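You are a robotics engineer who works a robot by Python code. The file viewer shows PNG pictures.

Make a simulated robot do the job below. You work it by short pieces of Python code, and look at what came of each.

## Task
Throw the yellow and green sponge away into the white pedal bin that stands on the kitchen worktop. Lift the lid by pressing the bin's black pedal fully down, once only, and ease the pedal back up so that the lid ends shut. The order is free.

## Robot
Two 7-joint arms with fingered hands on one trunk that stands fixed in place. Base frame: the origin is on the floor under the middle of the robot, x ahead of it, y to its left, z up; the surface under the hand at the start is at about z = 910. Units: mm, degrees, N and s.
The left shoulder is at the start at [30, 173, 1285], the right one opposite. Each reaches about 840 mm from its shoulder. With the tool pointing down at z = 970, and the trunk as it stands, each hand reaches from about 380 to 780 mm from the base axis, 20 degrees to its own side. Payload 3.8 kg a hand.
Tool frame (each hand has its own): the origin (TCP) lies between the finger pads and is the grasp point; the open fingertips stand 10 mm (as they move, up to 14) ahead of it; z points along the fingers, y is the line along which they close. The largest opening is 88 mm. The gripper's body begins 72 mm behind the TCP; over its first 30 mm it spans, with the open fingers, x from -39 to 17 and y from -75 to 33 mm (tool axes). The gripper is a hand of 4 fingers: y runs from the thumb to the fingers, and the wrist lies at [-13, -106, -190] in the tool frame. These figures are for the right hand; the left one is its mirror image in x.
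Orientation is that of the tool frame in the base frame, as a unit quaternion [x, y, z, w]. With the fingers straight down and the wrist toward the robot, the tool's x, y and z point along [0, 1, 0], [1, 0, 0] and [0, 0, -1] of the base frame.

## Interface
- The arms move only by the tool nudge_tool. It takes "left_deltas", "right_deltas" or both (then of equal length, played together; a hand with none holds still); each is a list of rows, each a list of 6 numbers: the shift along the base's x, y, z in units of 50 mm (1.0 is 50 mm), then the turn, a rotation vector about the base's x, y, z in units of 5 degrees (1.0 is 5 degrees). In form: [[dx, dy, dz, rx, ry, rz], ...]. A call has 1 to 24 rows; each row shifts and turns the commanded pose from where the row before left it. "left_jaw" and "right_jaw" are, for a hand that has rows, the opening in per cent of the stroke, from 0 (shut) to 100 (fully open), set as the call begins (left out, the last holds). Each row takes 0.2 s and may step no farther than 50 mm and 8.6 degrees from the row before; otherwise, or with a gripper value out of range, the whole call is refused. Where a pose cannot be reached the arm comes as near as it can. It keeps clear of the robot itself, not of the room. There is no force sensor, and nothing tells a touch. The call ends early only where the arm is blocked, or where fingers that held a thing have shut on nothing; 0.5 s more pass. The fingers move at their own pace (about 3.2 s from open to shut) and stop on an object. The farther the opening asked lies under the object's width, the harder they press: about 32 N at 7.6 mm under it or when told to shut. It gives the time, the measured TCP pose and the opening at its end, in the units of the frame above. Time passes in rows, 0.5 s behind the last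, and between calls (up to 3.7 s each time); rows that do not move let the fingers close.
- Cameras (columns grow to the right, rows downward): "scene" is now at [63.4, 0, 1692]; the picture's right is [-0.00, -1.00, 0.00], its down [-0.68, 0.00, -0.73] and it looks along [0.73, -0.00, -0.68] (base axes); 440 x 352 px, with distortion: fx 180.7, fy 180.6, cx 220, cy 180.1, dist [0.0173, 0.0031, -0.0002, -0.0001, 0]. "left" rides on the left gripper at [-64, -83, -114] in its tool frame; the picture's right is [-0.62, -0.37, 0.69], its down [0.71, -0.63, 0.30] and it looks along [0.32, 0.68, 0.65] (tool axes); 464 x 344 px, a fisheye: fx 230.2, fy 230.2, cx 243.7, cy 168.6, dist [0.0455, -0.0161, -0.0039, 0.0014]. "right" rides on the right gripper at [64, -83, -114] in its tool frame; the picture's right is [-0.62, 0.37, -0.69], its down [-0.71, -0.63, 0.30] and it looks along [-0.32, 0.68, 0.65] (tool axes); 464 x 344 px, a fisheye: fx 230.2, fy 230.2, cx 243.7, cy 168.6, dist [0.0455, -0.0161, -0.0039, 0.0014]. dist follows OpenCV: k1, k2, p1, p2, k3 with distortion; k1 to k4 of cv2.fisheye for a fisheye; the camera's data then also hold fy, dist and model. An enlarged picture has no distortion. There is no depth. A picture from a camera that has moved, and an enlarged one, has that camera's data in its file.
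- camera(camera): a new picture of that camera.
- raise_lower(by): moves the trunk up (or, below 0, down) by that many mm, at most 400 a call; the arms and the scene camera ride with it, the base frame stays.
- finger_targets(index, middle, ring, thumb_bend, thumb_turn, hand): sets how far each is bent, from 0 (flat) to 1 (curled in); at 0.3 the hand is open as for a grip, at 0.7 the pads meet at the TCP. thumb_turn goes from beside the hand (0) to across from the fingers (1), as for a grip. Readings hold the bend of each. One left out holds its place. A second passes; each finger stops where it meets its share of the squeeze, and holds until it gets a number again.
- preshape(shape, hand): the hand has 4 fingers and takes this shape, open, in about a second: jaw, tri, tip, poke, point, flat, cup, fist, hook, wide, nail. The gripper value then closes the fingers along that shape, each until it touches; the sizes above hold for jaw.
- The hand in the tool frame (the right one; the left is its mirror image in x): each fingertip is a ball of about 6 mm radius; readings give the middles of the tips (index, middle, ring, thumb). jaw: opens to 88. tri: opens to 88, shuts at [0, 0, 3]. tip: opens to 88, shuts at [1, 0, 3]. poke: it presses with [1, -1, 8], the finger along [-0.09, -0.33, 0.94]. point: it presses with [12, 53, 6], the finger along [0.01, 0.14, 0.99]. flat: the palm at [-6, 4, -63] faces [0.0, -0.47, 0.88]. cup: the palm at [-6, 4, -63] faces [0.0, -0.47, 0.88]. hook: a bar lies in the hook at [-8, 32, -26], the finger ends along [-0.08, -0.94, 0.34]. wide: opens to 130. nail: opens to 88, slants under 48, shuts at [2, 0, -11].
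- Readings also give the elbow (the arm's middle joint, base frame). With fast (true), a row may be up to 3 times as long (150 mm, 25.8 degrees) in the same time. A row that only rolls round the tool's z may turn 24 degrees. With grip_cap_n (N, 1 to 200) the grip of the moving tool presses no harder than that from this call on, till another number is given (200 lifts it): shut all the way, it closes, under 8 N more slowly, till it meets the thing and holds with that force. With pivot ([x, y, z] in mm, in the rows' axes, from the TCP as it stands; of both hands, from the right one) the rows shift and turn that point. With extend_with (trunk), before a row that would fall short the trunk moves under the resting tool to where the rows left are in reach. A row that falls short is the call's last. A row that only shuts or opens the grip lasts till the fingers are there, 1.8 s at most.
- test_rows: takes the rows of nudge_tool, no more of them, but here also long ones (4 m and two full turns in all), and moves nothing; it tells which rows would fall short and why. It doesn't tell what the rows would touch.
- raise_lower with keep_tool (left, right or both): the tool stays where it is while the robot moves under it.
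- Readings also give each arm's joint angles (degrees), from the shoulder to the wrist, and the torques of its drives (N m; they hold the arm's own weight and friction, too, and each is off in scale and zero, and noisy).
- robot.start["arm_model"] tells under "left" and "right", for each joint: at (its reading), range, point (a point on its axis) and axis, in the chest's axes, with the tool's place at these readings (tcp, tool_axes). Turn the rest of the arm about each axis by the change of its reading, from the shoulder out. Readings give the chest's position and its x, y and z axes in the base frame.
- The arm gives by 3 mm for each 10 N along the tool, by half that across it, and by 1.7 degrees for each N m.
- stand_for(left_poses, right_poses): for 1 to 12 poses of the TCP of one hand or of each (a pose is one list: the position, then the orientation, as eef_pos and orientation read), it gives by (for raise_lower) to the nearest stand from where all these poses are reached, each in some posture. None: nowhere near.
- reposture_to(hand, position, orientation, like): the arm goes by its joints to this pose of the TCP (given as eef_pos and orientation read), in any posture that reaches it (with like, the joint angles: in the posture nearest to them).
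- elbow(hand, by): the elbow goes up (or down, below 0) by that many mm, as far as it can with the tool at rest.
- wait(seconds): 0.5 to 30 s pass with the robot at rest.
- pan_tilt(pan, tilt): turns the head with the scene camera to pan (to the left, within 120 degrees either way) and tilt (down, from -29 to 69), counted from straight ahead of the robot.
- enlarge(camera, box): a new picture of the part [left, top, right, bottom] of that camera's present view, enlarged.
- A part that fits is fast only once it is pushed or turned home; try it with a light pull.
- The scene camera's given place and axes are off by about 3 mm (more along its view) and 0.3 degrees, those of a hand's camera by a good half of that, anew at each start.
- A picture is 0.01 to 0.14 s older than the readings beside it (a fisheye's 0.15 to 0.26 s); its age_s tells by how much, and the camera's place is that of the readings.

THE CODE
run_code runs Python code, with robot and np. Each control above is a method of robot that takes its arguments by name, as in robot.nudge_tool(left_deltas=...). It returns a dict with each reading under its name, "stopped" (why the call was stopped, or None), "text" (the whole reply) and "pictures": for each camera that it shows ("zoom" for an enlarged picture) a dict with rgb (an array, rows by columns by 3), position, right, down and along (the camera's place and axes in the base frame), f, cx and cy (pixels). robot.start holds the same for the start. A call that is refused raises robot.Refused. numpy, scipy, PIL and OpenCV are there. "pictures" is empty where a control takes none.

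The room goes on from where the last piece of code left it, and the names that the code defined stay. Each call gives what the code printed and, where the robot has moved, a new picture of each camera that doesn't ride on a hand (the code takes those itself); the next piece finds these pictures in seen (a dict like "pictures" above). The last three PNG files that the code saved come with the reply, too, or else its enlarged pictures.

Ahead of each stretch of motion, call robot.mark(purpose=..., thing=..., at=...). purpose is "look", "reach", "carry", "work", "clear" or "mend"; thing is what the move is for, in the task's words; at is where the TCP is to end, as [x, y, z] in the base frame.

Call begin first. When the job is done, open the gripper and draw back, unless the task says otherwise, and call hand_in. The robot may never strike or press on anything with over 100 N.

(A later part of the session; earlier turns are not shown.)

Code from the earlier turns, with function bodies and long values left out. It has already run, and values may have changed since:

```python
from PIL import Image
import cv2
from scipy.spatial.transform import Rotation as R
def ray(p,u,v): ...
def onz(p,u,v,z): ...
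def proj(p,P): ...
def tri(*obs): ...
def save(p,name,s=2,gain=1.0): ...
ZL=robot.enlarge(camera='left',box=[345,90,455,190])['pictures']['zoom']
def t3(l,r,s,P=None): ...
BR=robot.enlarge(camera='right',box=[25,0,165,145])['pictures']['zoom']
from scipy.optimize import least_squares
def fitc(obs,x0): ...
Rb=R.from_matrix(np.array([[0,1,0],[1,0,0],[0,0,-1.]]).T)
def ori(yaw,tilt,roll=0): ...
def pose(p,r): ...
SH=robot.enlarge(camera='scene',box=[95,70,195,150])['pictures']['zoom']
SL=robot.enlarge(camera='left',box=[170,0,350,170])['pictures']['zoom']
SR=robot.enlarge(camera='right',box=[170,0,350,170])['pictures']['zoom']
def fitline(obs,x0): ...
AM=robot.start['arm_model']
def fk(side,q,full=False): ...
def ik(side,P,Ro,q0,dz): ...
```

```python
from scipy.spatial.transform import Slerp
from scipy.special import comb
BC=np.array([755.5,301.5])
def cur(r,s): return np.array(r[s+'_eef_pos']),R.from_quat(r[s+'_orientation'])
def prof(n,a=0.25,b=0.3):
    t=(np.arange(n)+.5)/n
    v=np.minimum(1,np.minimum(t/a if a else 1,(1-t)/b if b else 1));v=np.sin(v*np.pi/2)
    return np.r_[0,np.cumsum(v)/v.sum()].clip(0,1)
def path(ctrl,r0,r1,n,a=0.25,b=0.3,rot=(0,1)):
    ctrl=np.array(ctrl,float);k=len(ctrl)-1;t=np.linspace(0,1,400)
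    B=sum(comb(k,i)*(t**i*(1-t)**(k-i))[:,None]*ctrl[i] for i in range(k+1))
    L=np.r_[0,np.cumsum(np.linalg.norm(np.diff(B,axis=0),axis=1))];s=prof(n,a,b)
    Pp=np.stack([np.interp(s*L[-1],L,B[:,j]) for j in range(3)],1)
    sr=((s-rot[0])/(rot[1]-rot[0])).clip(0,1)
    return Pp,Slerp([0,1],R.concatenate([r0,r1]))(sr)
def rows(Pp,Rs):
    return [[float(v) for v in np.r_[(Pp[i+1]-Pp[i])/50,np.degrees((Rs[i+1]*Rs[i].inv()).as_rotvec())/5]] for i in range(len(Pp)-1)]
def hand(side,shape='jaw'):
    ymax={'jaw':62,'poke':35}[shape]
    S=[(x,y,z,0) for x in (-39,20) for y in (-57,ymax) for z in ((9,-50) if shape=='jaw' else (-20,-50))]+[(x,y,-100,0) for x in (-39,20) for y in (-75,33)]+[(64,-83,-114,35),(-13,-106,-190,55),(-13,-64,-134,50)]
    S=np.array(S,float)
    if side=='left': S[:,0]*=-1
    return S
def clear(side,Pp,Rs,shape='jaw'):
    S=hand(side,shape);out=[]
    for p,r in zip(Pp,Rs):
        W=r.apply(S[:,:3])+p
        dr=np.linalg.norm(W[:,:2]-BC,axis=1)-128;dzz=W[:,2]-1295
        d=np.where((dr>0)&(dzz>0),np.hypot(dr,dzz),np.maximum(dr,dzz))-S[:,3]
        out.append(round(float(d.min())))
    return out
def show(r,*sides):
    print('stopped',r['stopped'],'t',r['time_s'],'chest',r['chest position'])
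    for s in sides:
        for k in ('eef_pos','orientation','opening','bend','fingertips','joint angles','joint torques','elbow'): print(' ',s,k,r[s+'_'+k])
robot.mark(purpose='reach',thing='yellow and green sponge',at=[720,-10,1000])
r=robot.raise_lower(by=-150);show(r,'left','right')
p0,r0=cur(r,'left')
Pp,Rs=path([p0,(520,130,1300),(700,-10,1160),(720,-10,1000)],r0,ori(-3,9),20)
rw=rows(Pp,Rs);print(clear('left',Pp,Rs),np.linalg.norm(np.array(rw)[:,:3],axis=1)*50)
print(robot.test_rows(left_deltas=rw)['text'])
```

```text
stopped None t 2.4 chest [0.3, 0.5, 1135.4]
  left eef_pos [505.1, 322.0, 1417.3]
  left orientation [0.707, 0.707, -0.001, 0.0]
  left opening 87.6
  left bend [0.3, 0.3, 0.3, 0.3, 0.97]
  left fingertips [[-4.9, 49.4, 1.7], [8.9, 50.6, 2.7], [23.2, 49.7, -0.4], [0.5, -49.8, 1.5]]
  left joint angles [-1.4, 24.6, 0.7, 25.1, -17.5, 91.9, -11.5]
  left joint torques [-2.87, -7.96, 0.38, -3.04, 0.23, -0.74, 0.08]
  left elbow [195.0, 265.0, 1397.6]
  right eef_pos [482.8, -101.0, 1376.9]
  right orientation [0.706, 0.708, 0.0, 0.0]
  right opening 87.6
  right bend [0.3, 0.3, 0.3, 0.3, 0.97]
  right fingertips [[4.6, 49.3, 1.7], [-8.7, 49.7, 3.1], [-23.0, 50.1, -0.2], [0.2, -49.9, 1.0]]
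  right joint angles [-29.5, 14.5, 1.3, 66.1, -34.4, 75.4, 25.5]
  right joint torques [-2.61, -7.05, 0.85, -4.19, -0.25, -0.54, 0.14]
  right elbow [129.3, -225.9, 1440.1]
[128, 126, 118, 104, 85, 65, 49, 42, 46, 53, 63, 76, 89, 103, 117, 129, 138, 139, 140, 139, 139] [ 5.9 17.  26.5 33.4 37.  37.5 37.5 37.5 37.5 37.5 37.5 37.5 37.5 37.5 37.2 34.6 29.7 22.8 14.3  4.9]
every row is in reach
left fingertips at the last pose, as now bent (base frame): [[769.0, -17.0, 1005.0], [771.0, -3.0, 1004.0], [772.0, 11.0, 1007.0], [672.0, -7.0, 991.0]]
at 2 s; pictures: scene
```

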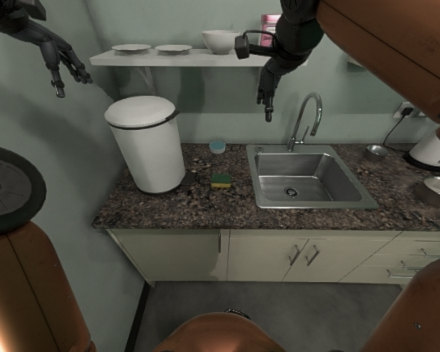

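```python
S1=seen['scene']
ZS1=robot.enlarge(camera='scene',box=[170,155,240,211])['pictures']['zoom']
r=robot.nudge_tool(left_deltas=rw,left_jaw=100);show(r,'left','right')
L1=robot.camera(camera='left')['pictures']['left'];R1=robot.camera(camera='right')['pictures']['right']
save(L1,'l.png',2,1.3);save(R1,'r.png',2,1.3);save(ZS1,'s.png',2,1.5)
```

```text
stopped None t 6.8 chest [0.2, 0.4, 1135.6]
  left eef_pos [720.1, -8.9, 998.5]
  left orientation [0.723, 0.686, 0.055, 0.055]
  left opening 87.8
  left bend [0.3, 0.3, 0.3, 0.3, 0.97]
  left fingertips [[-4.9, 49.4, 1.7], [8.9, 50.6, 2.7], [23.2, 49.7, -0.4], [0.5, -49.8, 1.5]]
  left joint angles [-21.7, 66.0, -11.3, 56.0, -44.2, 23.9, 44.8]
  left joint torques [-6.14, -14.44, -0.24, -4.92, -0.2, -0.64, 0.04]
  left elbow [320.6, 107.1, 1268.3]
  right eef_pos [483.1, -102.2, 1378.5]
  right orientation [0.707, 0.707, 0.0, 0.0]
  right opening 87.6
  right bend [0.3, 0.3, 0.3, 0.3, 0.97]
  right fingertips [[4.6, 49.3, 1.7], [-8.7, 49.7, 3.1], [-23.0, 50.1, -0.2], [0.2, -49.9, 1.0]]
  right joint angles [-29.5, 14.5, 1.3, 66.2, -34.4, 75.5, 25.5]
  right joint torques [-3.04, -6.82, 1.09, -4.34, -0.19, -0.45, 0.09]
  right elbow [129.3, -225.9, 1440.1]
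at 7 s; pictures: scene, l.png, r.png, s.png
```

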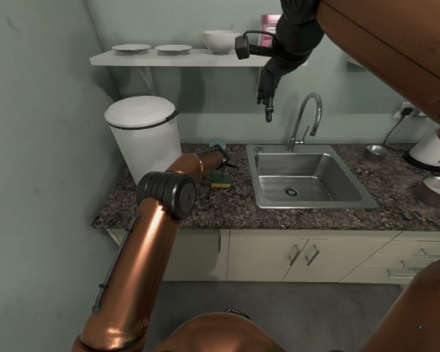

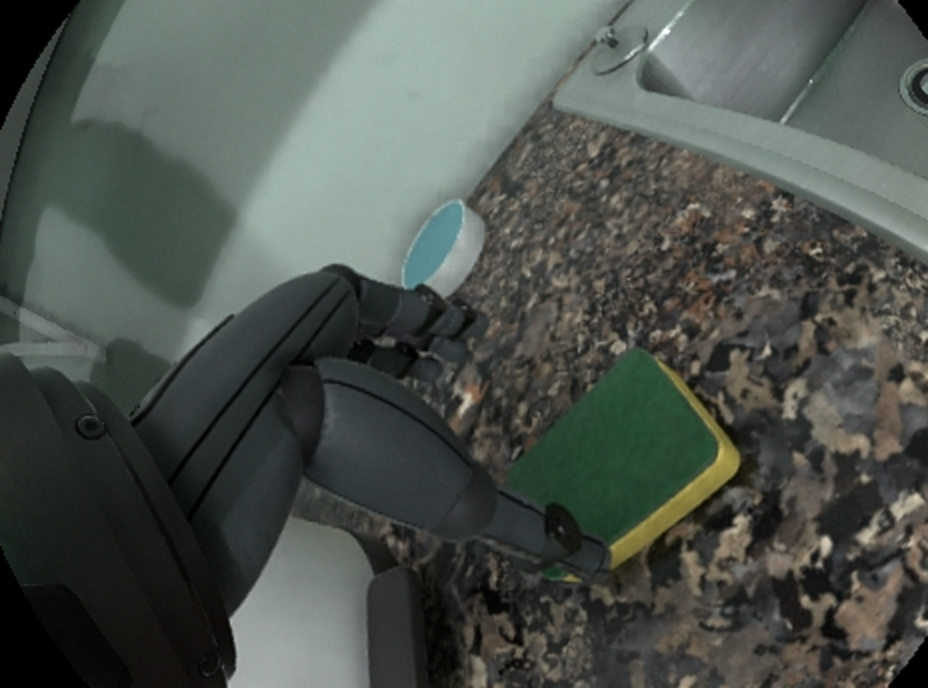

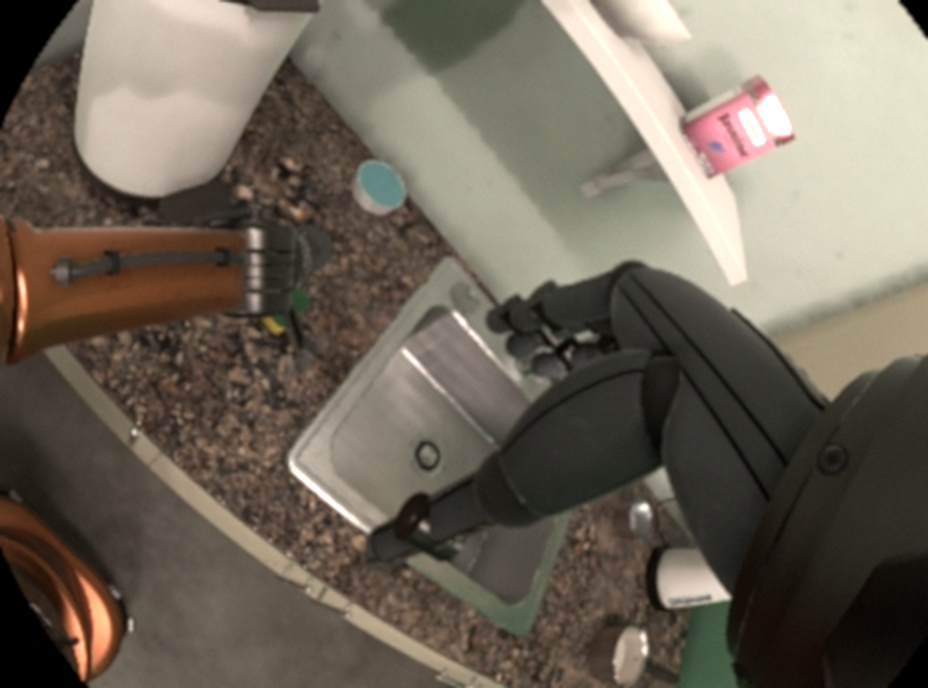

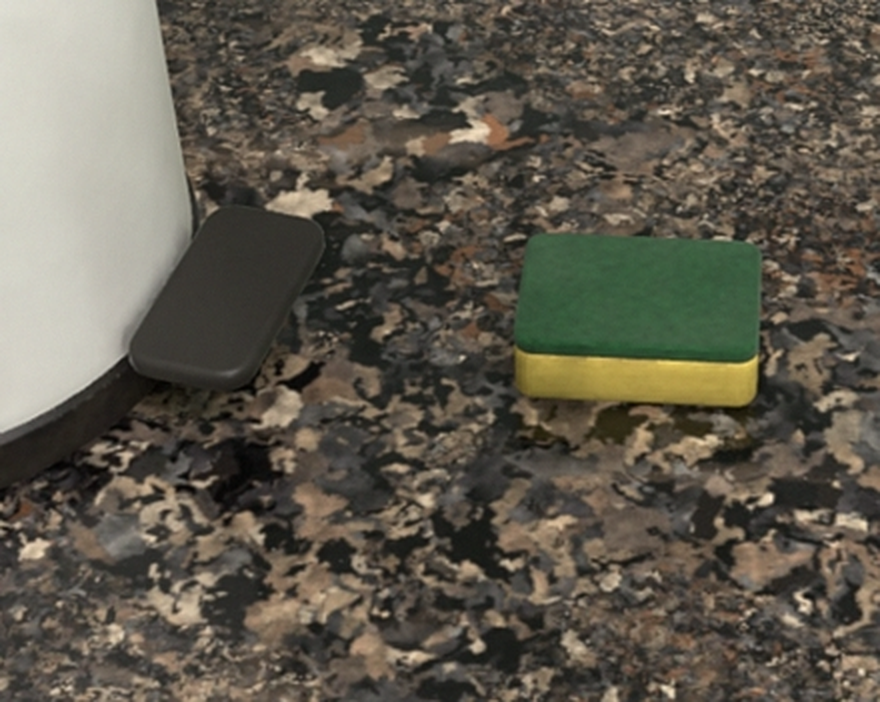

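```python
A=robot.enlarge(camera='left',box=[225,155,385,310])['pictures']['zoom']
B=robot.enlarge(camera='left',box=[150,240,254,344])['pictures']['zoom']
save(A,'l.png',2,1.4);save(B,'r.png',2,2.2)
print(A['position'])
for z in (936,940): print(z,[onz(L1,u/2,v/2,z) for u,v in [(636,344),(718,451)]])
print(tri((L1,636/2,344/2),(ZS1,764/2,242/2),(ZL,536/2,295/2)),tri((L1,718/2,451/2),(ZS1,761/2,356/2),(ZL,647/2,348/2)))
```

```text
[ 616.9  -68.7 1098.1]
936 [array([758.4, -49. , 936. ]), array([692.1, -44.8, 936. ])]
940 [array([754.9, -49.4, 940. ]), array([690.2, -45.4, 940. ])]
(array([752.1, -52.7, 941.4]), [3.2, 3.7, 0.6]) (array([691.6, -49. , 936.8]), [4.0, 4.0, 2.1])
at 7 s; pictures: l.png, r.png
```

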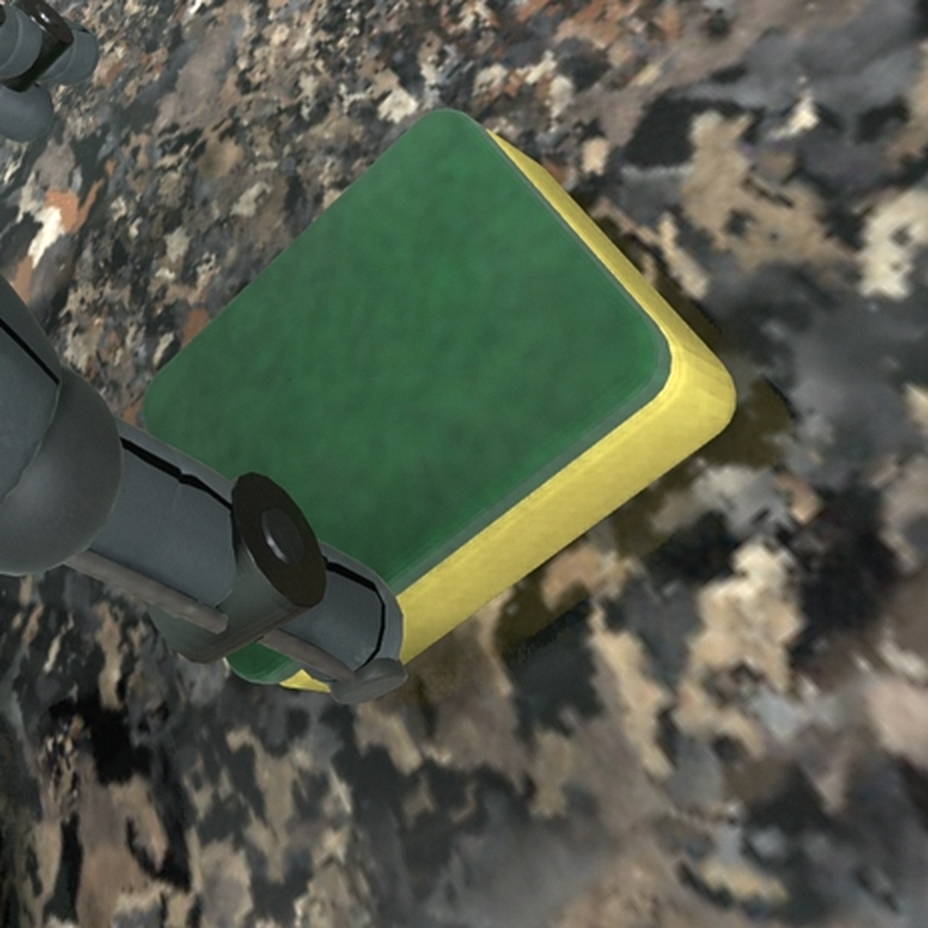

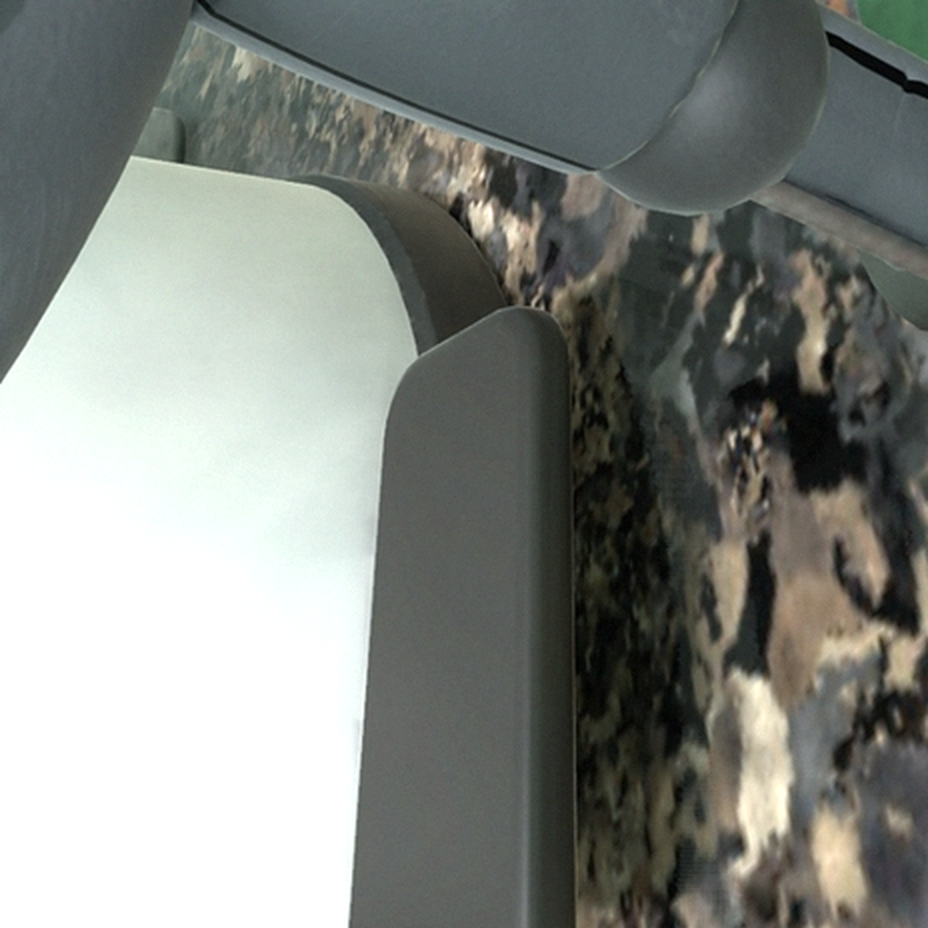

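```python
print([onz(A,u/2,v/2,939) for u,v in [(448,95),(682,365),(240,695),(132,393)]])
print('pedal outer top edge', [onz(B,u/2,v/2,950) for u,v in [(543,340),(528,920)]],'inner',[onz(B,u/2,v/2,950) for u,v in [(385,430),(349,920)]])
p0,r0=cur(r,'left')
G=np.array([726,-5,928.]);RG=ori(-3,5)
Pp,Rs=path([p0,(726,-5,965),G],r0,RG,7,0.3,0.5,rot=(0,.8))
rw=rows(Pp,Rs);t=robot.test_rows(left_deltas=rw)['text'];print(t)
if t.startswith('every'):
    robot.mark(purpose='reach',thing='yellow and green sponge',at=G.tolist())
    r=robot.nudge_tool(left_deltas=rw);show(r,'left')
    if r['stopped'] is None and np.linalg.norm(cur(r,'left')[0]-G)<4:
        r=robot.nudge_tool(left_deltas=[[0]*6],left_jaw=55,grip_cap_n=10);show(r,'left')
    L2=robot.camera(camera='left')['pictures']['left'];save(L2,'l.png',2,1.3)
```

```text
[array([754.9, -50.6, 939. ]), array([689.4, -46.6, 939. ]), array([696.3,  47.8, 939. ]), array([762. ,  44.9, 939. ])]
pedal outer top edge [array([744.7, 123.9, 950. ]), array([677. , 145.1, 950. ])] inner [array([757.4, 174.6, 950. ]), array([693.3, 191.9, 950. ])]
every row is in reach
left fingertips at the last pose, as now bent (base frame): [[776.0, -13.0, 931.0], [777.0, 1.0, 930.0], [778.0, 15.0, 933.0], [677.0, -3.0, 923.0]]
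stopped None t 9.1 chest [0.1, 0.4, 1135.5]
  left eef_pos [726.9, -6.8, 930.7]
  left orientation [0.724, 0.688, 0.029, 0.034]
  left opening 87.8
  left bend [0.3, 0.3, 0.3, 0.3, 0.97]
  left fingertips [[-4.9, 49.4, 1.7], [8.9, 50.6, 2.7], [23.2, 49.7, -0.4], [0.5, -49.8, 1.5]]
  left joint angles [-16.7, 75.6, -7.3, 46.1, -41.7, 26.1, 39.4]
  left joint torques [-5.58, -15.11, 0.5, -5.16, -0.11, -0.51, -0.04]
  left elbow [337.5, 108.0, 1205.3]
stopped None t 10.4 chest [0.1, 0.4, 1135.5]
  left eef_pos [726.9, -6.8, 930.5]
  left orientation [0.724, 0.688, 0.029, 0.034]
  left opening 43.3
  left bend [0.51, 0.5, 0.5, 0.52, 1.0]
  left fingertips [[-5.3, 26.8, 2.6], [8.5, 29.1, 3.0], [23.0, 28.4, 1.3], [-2.0, -25.8, 1.7]]
  left joint angles [-16.7, 75.7, -7.3, 46.1, -41.7, 26.1, 39.4]
  left joint torques [-5.88, -15.62, 0.26, -5.1, -0.13, -0.52, 0.01]
  left elbow [337.5, 108.0, 1205.3]
at 11 s; pictures: scene, l.png
```

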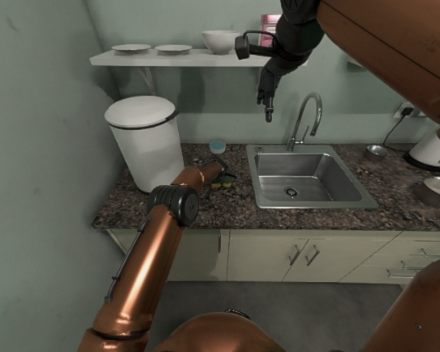

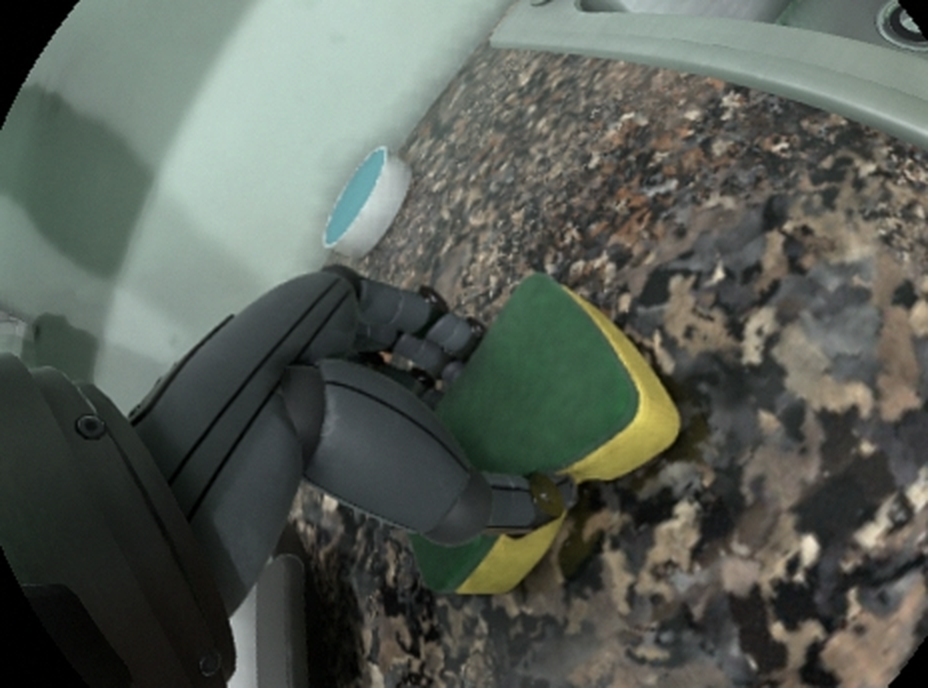

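```python
p0,r0=cur(r,'left')
W=np.array([585,165,1340.]);RW=ori(5,40)
Pp,Rs=path([p0,(725,-7,1080),(600,40,1220),W],r0,RW,20,0.35,0.3,rot=(.08,1))
rw=rows(Pp,Rs);print(clear('left',Pp,Rs),np.linalg.norm(np.array(rw)[:,:3],axis=1)*50)
print(ik('left',W,RW,r['left_joint angles'],-150))
t=robot.test_rows(left_deltas=rw)['text'];print(t)
if t.startswith('every') and min(clear('left',Pp,Rs))>35:
    robot.mark(purpose='carry',thing='yellow and green sponge',at=W.tolist())
    r=robot.nudge_tool(left_deltas=rw);show(r,'left')
    L3=robot.camera(camera='left')['pictures']['left'];save(L3,'l.png',2,1.3)
    R3=robot.camera(camera='right')['pictures']['right'];save(R3,'r.png',2,1.3)
```

```text
[131, 131, 131, 131, 132, 134, 134, 128, 121, 112, 103, 94, 85, 75, 65, 55, 54, 62, 72, 79, 82] [ 3.5 10.4 16.8 22.3 26.7 29.7 31.3 31.5 31.5 31.5 31.5 31.5 31.5 31.5 31.2 29.1 25.  19.2 12.1  4.1]
(array([ -20.7,    6.8,   -3.9,  100.8, -101.8,   26.1,   88.4]), 0.1, array([  99.8,  259. , 1440.9]), array([ 381.6,  159.9, 1417.4]), 450)
every row is in reach
left fingertips at the last pose, as now bent (base frame): [[608.0, 163.0, 1353.0], [607.0, 177.0, 1354.0], [603.0, 190.0, 1354.0], [566.0, 163.0, 1318.0]]
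stopped None t 15.2 chest [-0.1, 0.7, 1135.3]
  left eef_pos [585.0, 166.5, 1339.7]
  left orientation [0.637, 0.69, 0.254, 0.231]
  left opening 48.5
  left bend [0.49, 0.5, 0.54, 0.46, 0.99]
  left fingertips [[-5.8, 28.2, 2.4], [9.5, 27.6, 3.0], [23.6, 24.1, 0.1], [-0.6, -33.0, 3.2]]
  left joint angles [-82.6, 28.6, -88.6, 100.8, -67.0, -2.3, 75.0]
  left joint torques [-1.82, -0.15, -1.96, -5.5, 0.13, -0.36, 0.03]
  left elbow [82.9, 129.0, 1450.6]
at 15 s; pictures: scene, l.png, r.png
```

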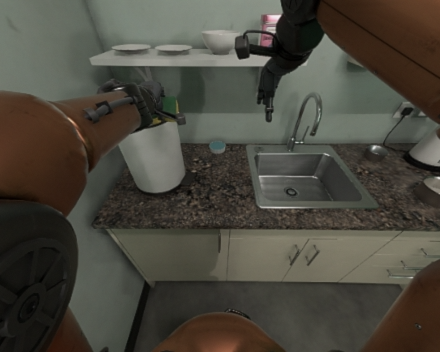

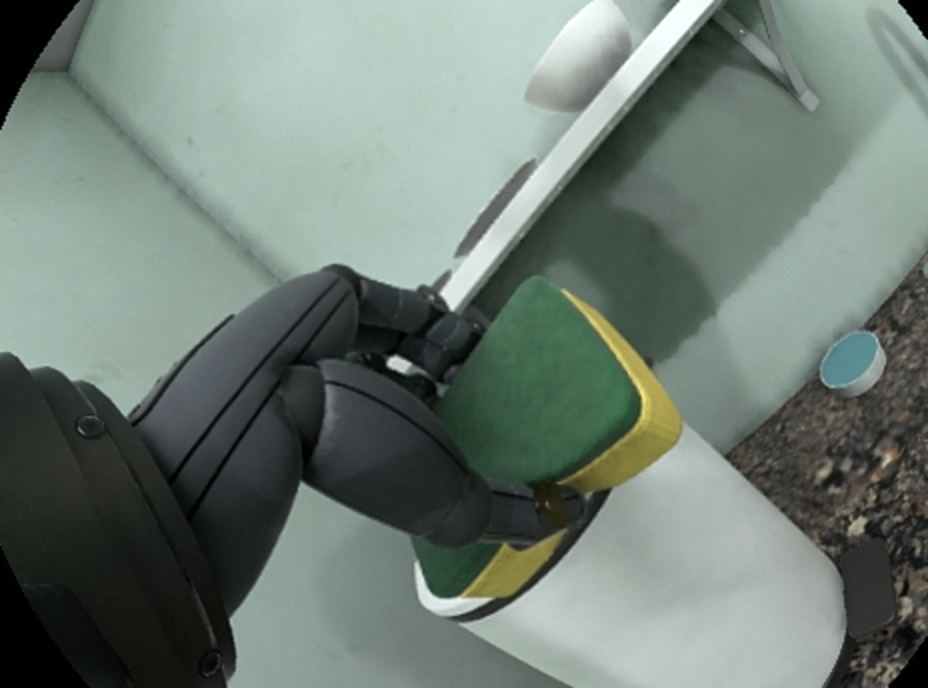

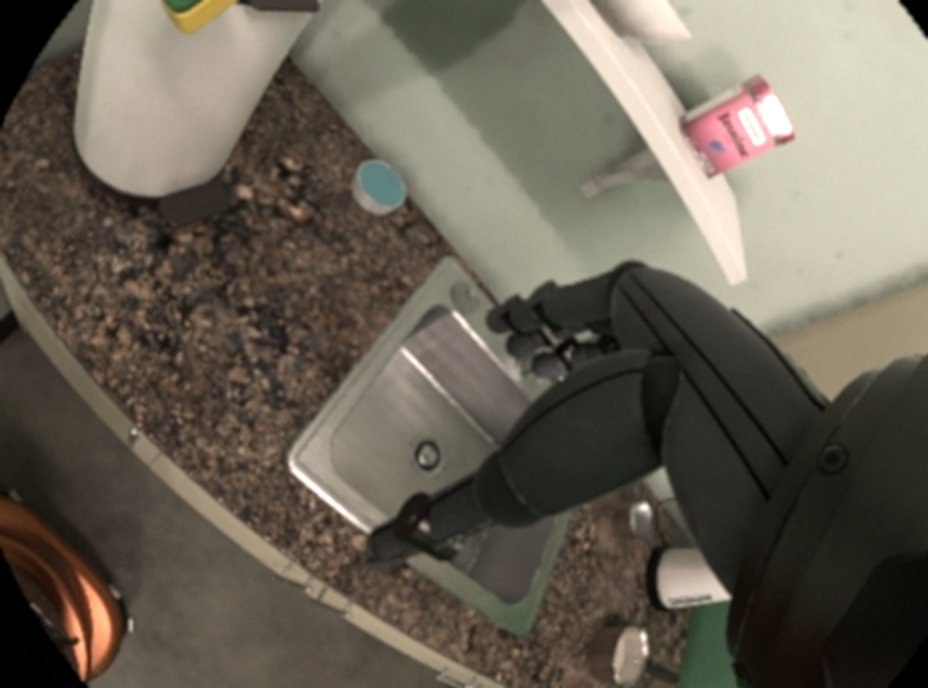

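```python
PP=np.array([713,146,982.]);RP=ori(30,28)
p0,r0=cur(r,'right')
Pp,Rs=path([p0,(540,-100,1200),(690,110,1110),PP],r0,RP,20,0.25,0.4,rot=(.1,.9))
rw=rows(Pp,Rs);print(clear('right',Pp,Rs,'poke'),np.linalg.norm(np.array(rw)[:,:3],axis=1)*50)
t=robot.test_rows(right_deltas=rw+[[0,0,-1.2,0,0,0]])['text'];print(t)
if t.startswith('every') and min(clear('right',Pp,Rs,'poke'))>0:
    robot.mark(purpose='reach',thing="bin's black pedal",at=PP.tolist())
    r=robot.preshape(shape='poke',hand='right');show(r,'right')
    r=robot.nudge_tool(right_deltas=rw);show(r,'right','left')
    L4=robot.camera(camera='left')['pictures']['left'];save(L4,'l.png',2,1.3)
    R4=robot.camera(camera='right')['pictures']['right'];save(R4,'r.png',2,1.3)
```

```text
[339, 337, 329, 317, 300, 280, 260, 237, 213, 188, 162, 137, 111, 86, 63, 43, 27, 16, 9, 5, 4] [ 5.4 15.8 24.6 31.  34.4 34.8 34.8 34.8 34.8 34.8 34.8 34.8 34.6 33.3 30.7 26.9 22.1 16.4 10.1  3.4]
every row is in reach
right fingertips at the last pose, as now bent (base frame): [[749.0, 172.0, 943.0], [757.0, 161.0, 942.0], [763.0, 148.0, 945.0], [676.0, 124.0, 897.0]]
stopped None t 16.8 chest [-0.1, 0.5, 1135.3]
  right eef_pos [482.8, -102.2, 1378.6]
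  right orientation [0.707, 0.707, 0.0, 0.0]
  right opening 0.2
  right bend [0.7, 0.89, 0.93, 1.0, 0.95]
  right fingertips [[1.5, 4.7, 3.9], [-7.1, -3.0, -34.3], [-21.3, -5.7, -43.6], [9.1, 2.3, -32.9]]
  right joint angles [-29.5, 14.5, 1.3, 66.1, -34.4, 75.5, 25.4]
  right joint torques [-2.95, -6.85, 1.01, -4.49, -0.21, -0.36, 0.05]
  right elbow [129.3, -225.9, 1440.1]
stopped None t 21.3 chest [0.1, 0.5, 1135.3]
  right eef_pos [715.0, 146.9, 981.4]
  right orientation [0.484, 0.84, 0.211, 0.12]
  right opening 0.2
  right bend [0.71, 0.93, 0.95, 1.0, 1.0]
  right fingertips [[1.2, 0.0, 3.3], [-8.0, -2.9, -40.0], [-20.7, -5.2, -45.6], [5.0, -1.9, -33.9]]
  right joint angles [-30.3, 75.0, -22.6, 58.0, -43.7, -12.3, 42.9]
  right joint torques [-6.16, -17.31, -1.21, -4.81, 0.18, -0.62, 0.1]
  right elbow [311.6, -51.5, 1237.8]
  left eef_pos [585.3, 166.1, 1339.3]
  left orientation [0.637, 0.69, 0.254, 0.231]
  left opening 48.5
  left bend [0.49, 0.5, 0.54, 0.46, 0.99]
  left fingertips [[-5.8, 28.2, 2.4], [9.5, 27.6, 3.0], [23.6, 24.1, 0.1], [-0.6, -33.0, 3.2]]
  left joint angles [-82.6, 28.7, -88.6, 100.8, -66.9, -2.4, 75.0]
  left joint torques [-2.48, -0.46, -1.94, -5.55, 0.06, -0.37, 0.02]
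  left elbow [82.9, 129.0, 1450.6]
at 21 s; pictures: scene, l.png, r.png
```

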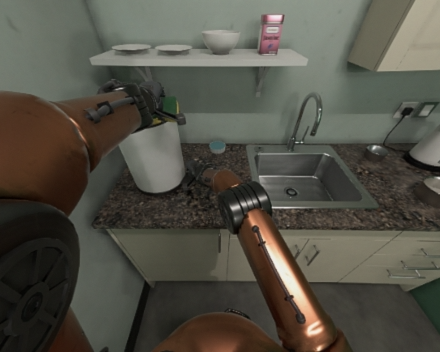

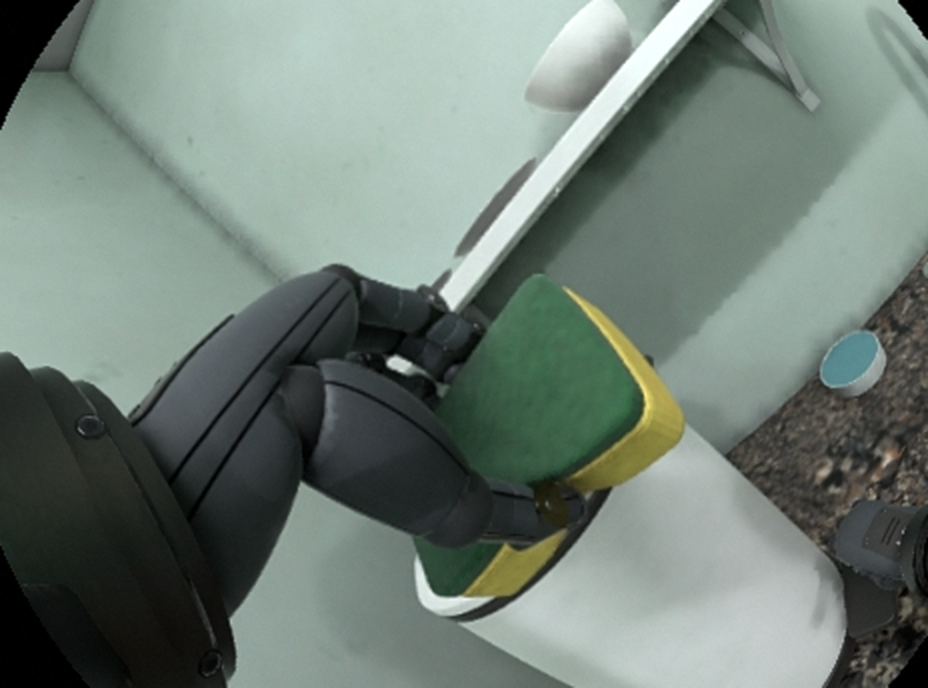

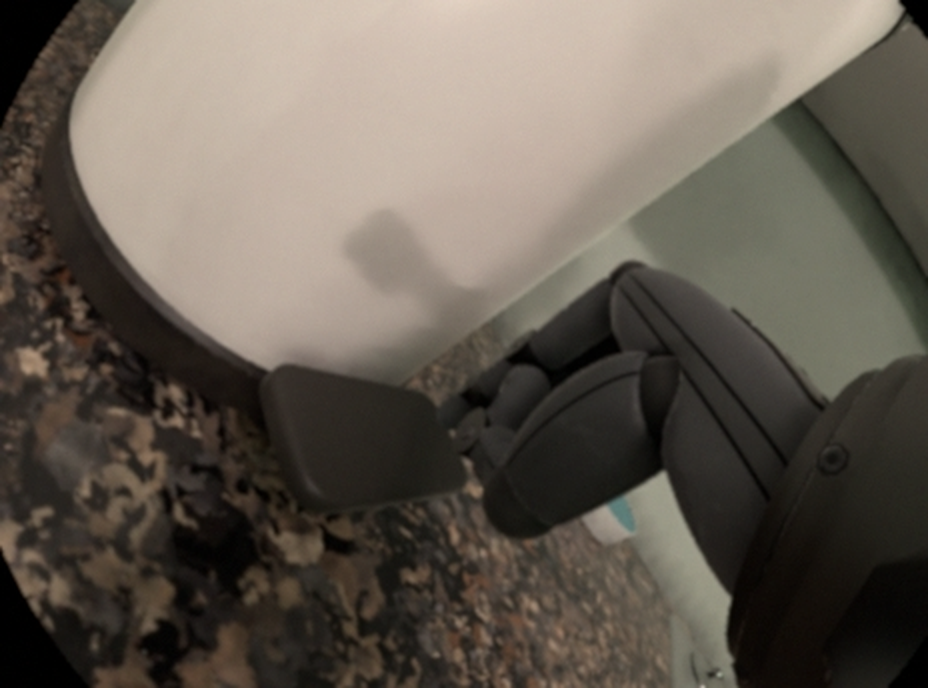

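```python
C=robot.enlarge(camera='right',box=[115,155,275,290])['pictures']['zoom']
D=robot.enlarge(camera='scene',box=[160,150,230,206])['pictures']['zoom']
E=robot.enlarge(camera='scene',box=[85,40,215,144])['pictures']['zoom']
p0,r0=cur(r,'right');tip=p0+r0.apply(r['right_fingertips'][0]);print('tip',tip,C['position'])
def savem(p,name,pts,gain=1.6):
    a=np.clip(p['rgb'].astype(float)*gain,0,255).astype(np.uint8);a=cv2.resize(a,None,fx=2,fy=2,interpolation=cv2.INTER_CUBIC)
    for u,v in proj(p,np.array(pts)): cv2.circle(a,(int(2*u+.5),int(2*v+.5)),3,(255,0,0),-1)
    Image.fromarray(a).save(name)
pts=[tip,(tip[0],tip[1],950),(680.7,191,950),(665.7,144.3,950),(753.9,119.9,950),(765.7,165.9,950)]
savem(C,'r.png',pts,2);savem(D,'s.png',pts,2);save(E,'e.png')
def wrench(r,side='right'):
    q=np.array(r[side+'_joint angles']);p,_=fk(side,q)
    J=np.stack([(fk(side,q+np.eye(7)[i]*.01)[0]-p)/np.radians(.01)/1000 for i in range(7)],1)
    return J,np.array(r[side+'_joint torques'])
J0,T0=wrench(r);print((J0*1000).round())
```

```text
tip [715.7 148.7 978.5] [ 571.9  137.6 1042.5]
[[ 248. -219. -188. -222.   23.    5.  -10.]
 [-643.  125.  409. -120.    8. -166.   28.]
 [-235. -717.   14. -446.   37. -138.   11.]]
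at 21 s; pictures: r.png, s.png, e.png
```

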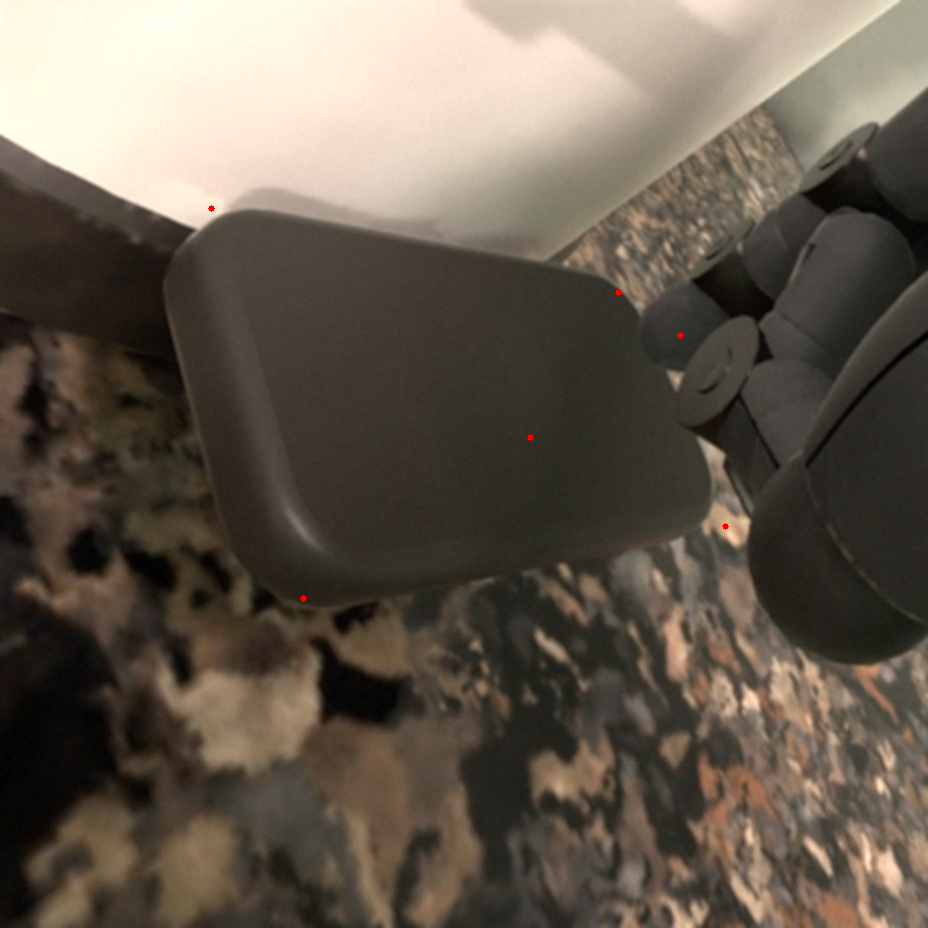

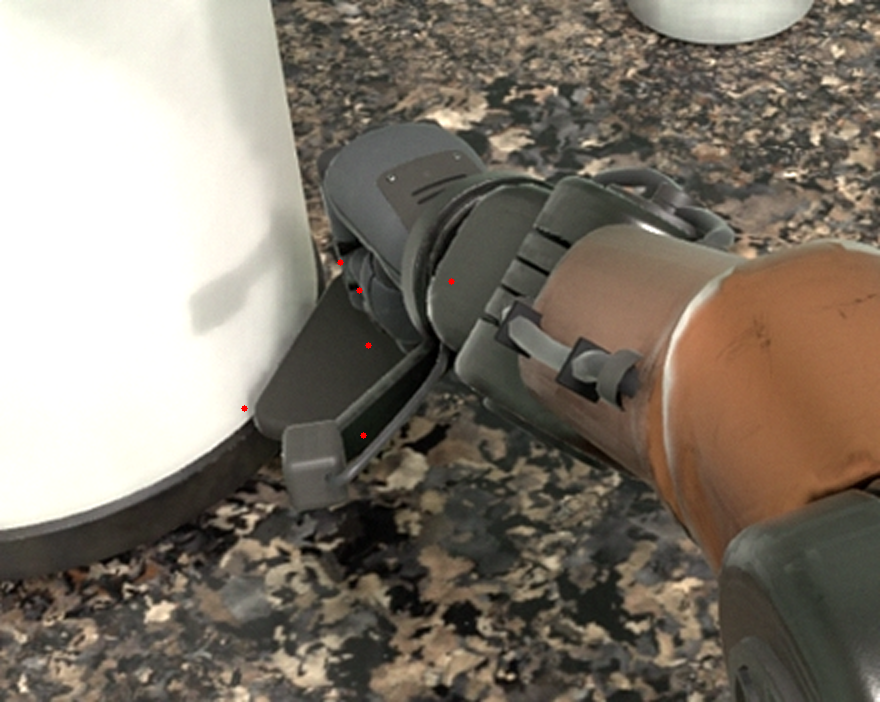

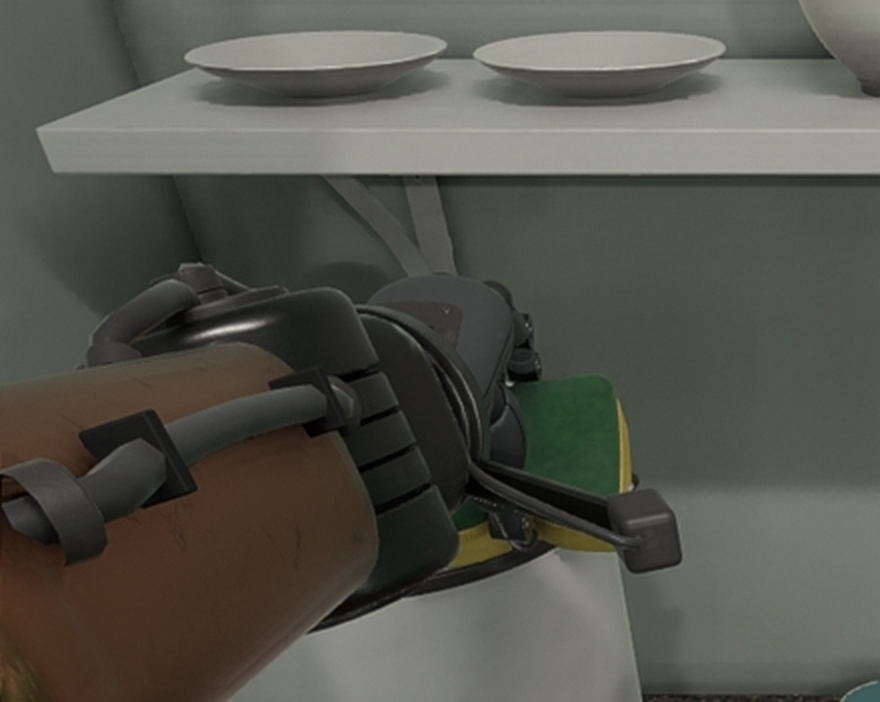

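```python
def look(tag=''):
    global C,E,F
    C=robot.enlarge(camera='right',box=[115,155,275,290])['pictures']['zoom']
    E=robot.enlarge(camera='scene',box=[60,0,240,144])['pictures']['zoom']
    F=robot.camera(camera='left')['pictures']['left']
    save(C,'r.png',2,2);save(E,'e.png');save(F,'l.png',2,1.2)
def force(r):
    J,T=wrench(r);return np.linalg.lstsq(J.T,T-T0,rcond=None)[0]
C0=C
robot.mark(purpose='work',thing="bin's black pedal",at=[713,144,935])
s=np.diff(prof(8,.25,.7))
r=robot.nudge_tool(right_deltas=[[-1.5*k/50,-2*k/50,-31*k/50,0,0,0] for k in s]);show(r,'right');print(force(r))
look()
```

```text
stopped None t 23.0 chest [-1.8, -0.5, 1135.2]
  right eef_pos [712.5, 144.0, 960.6]
  right orientation [0.482, 0.84, 0.217, 0.122]
  right opening 0.2
  right bend [0.71, 0.93, 0.95, 1.0, 1.0]
  right fingertips [[1.9, 1.7, 3.4], [-8.0, -2.9, -40.0], [-20.7, -5.2, -45.6], [5.0, -1.9, -33.9]]
  right joint angles [-31.2, 77.9, -26.5, 58.6, -37.6, -16.5, 40.6]
  right joint torques [-4.23, -7.75, -0.79, -0.11, -0.36, 1.14, -0.09]
  right elbow [310.9, -41.6, 1220.1]
[  4.2   3.4 -14.2]
at 23 s; pictures: scene, r.png, e.png, l.png
```

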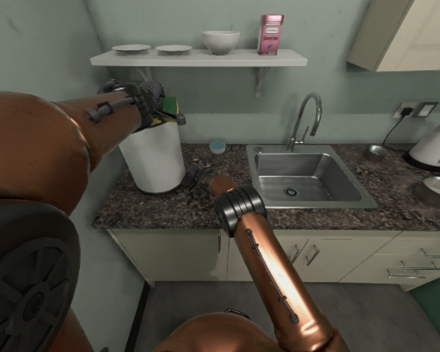

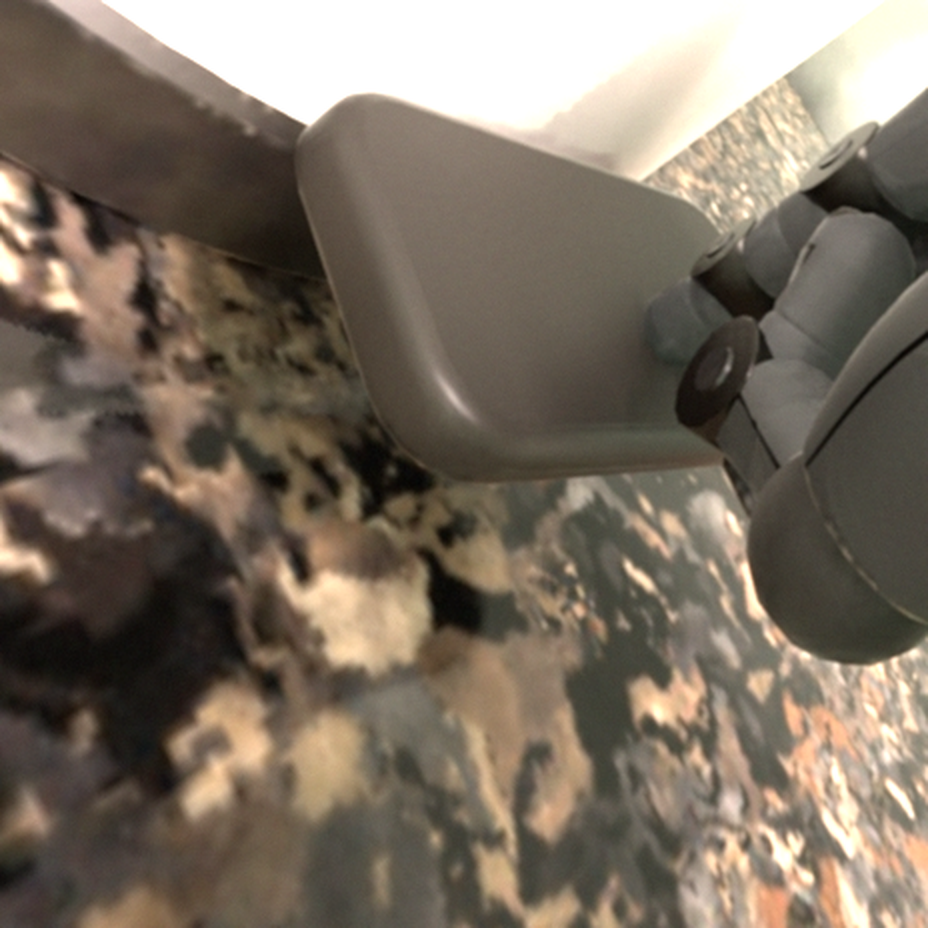

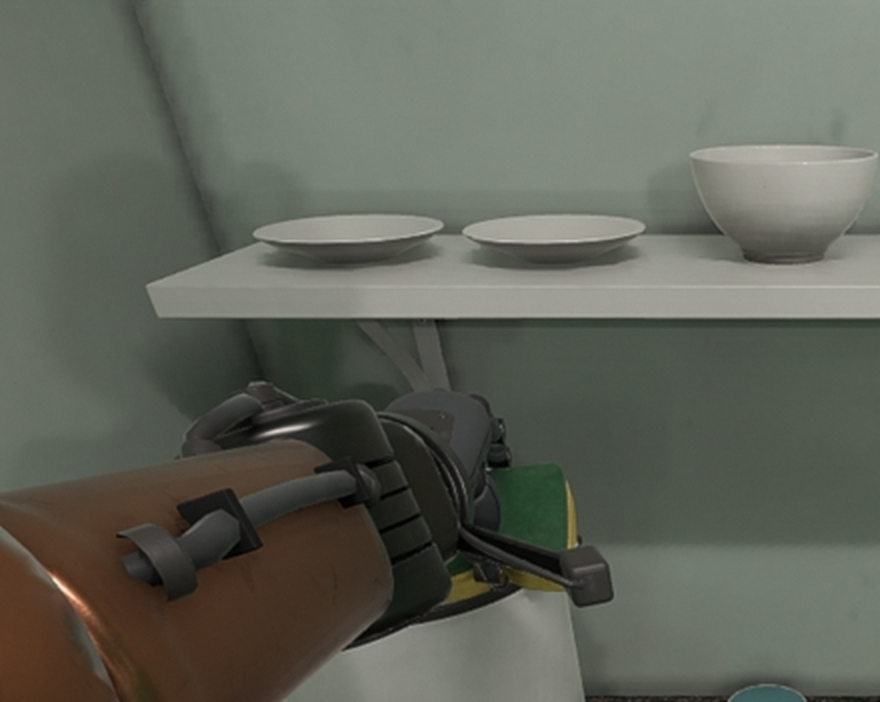

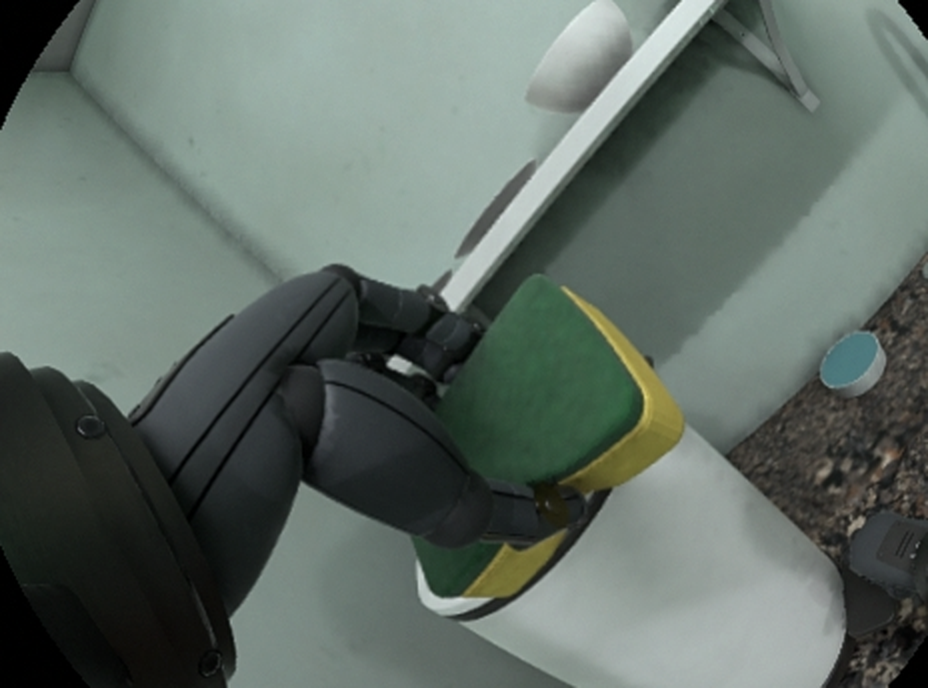

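```python
C1=C
s=np.diff(prof(6,.2,.3))
r=robot.nudge_tool(right_deltas=[[0,0,-14*k/50,0,0,0] for k in s]);show(r,'right');print(force(r))
look()
```

```text
stopped None t 24.8 chest [-1.5, -0.5, 1134.8]
  right eef_pos [714.3, 144.7, 947.2]
  right orientation [0.484, 0.838, 0.219, 0.123]
  right opening 0.2
  right bend [0.71, 0.93, 0.95, 1.0, 1.0]
  right fingertips [[2.5, 1.1, 2.2], [-8.0, -2.9, -40.0], [-20.7, -5.2, -45.6], [5.0, -1.9, -33.9]]
  right joint angles [-32.2, 80.2, -30.0, 57.8, -36.9, -18.3, 43.5]
  right joint torques [-2.64, -7.61, -0.8, 0.43, -0.55, 1.25, -0.03]
  right elbow [316.3, -33.7, 1212.8]
[  4.1   1.5 -14.8]
at 25 s; pictures: scene, r.png, e.png, l.png
```

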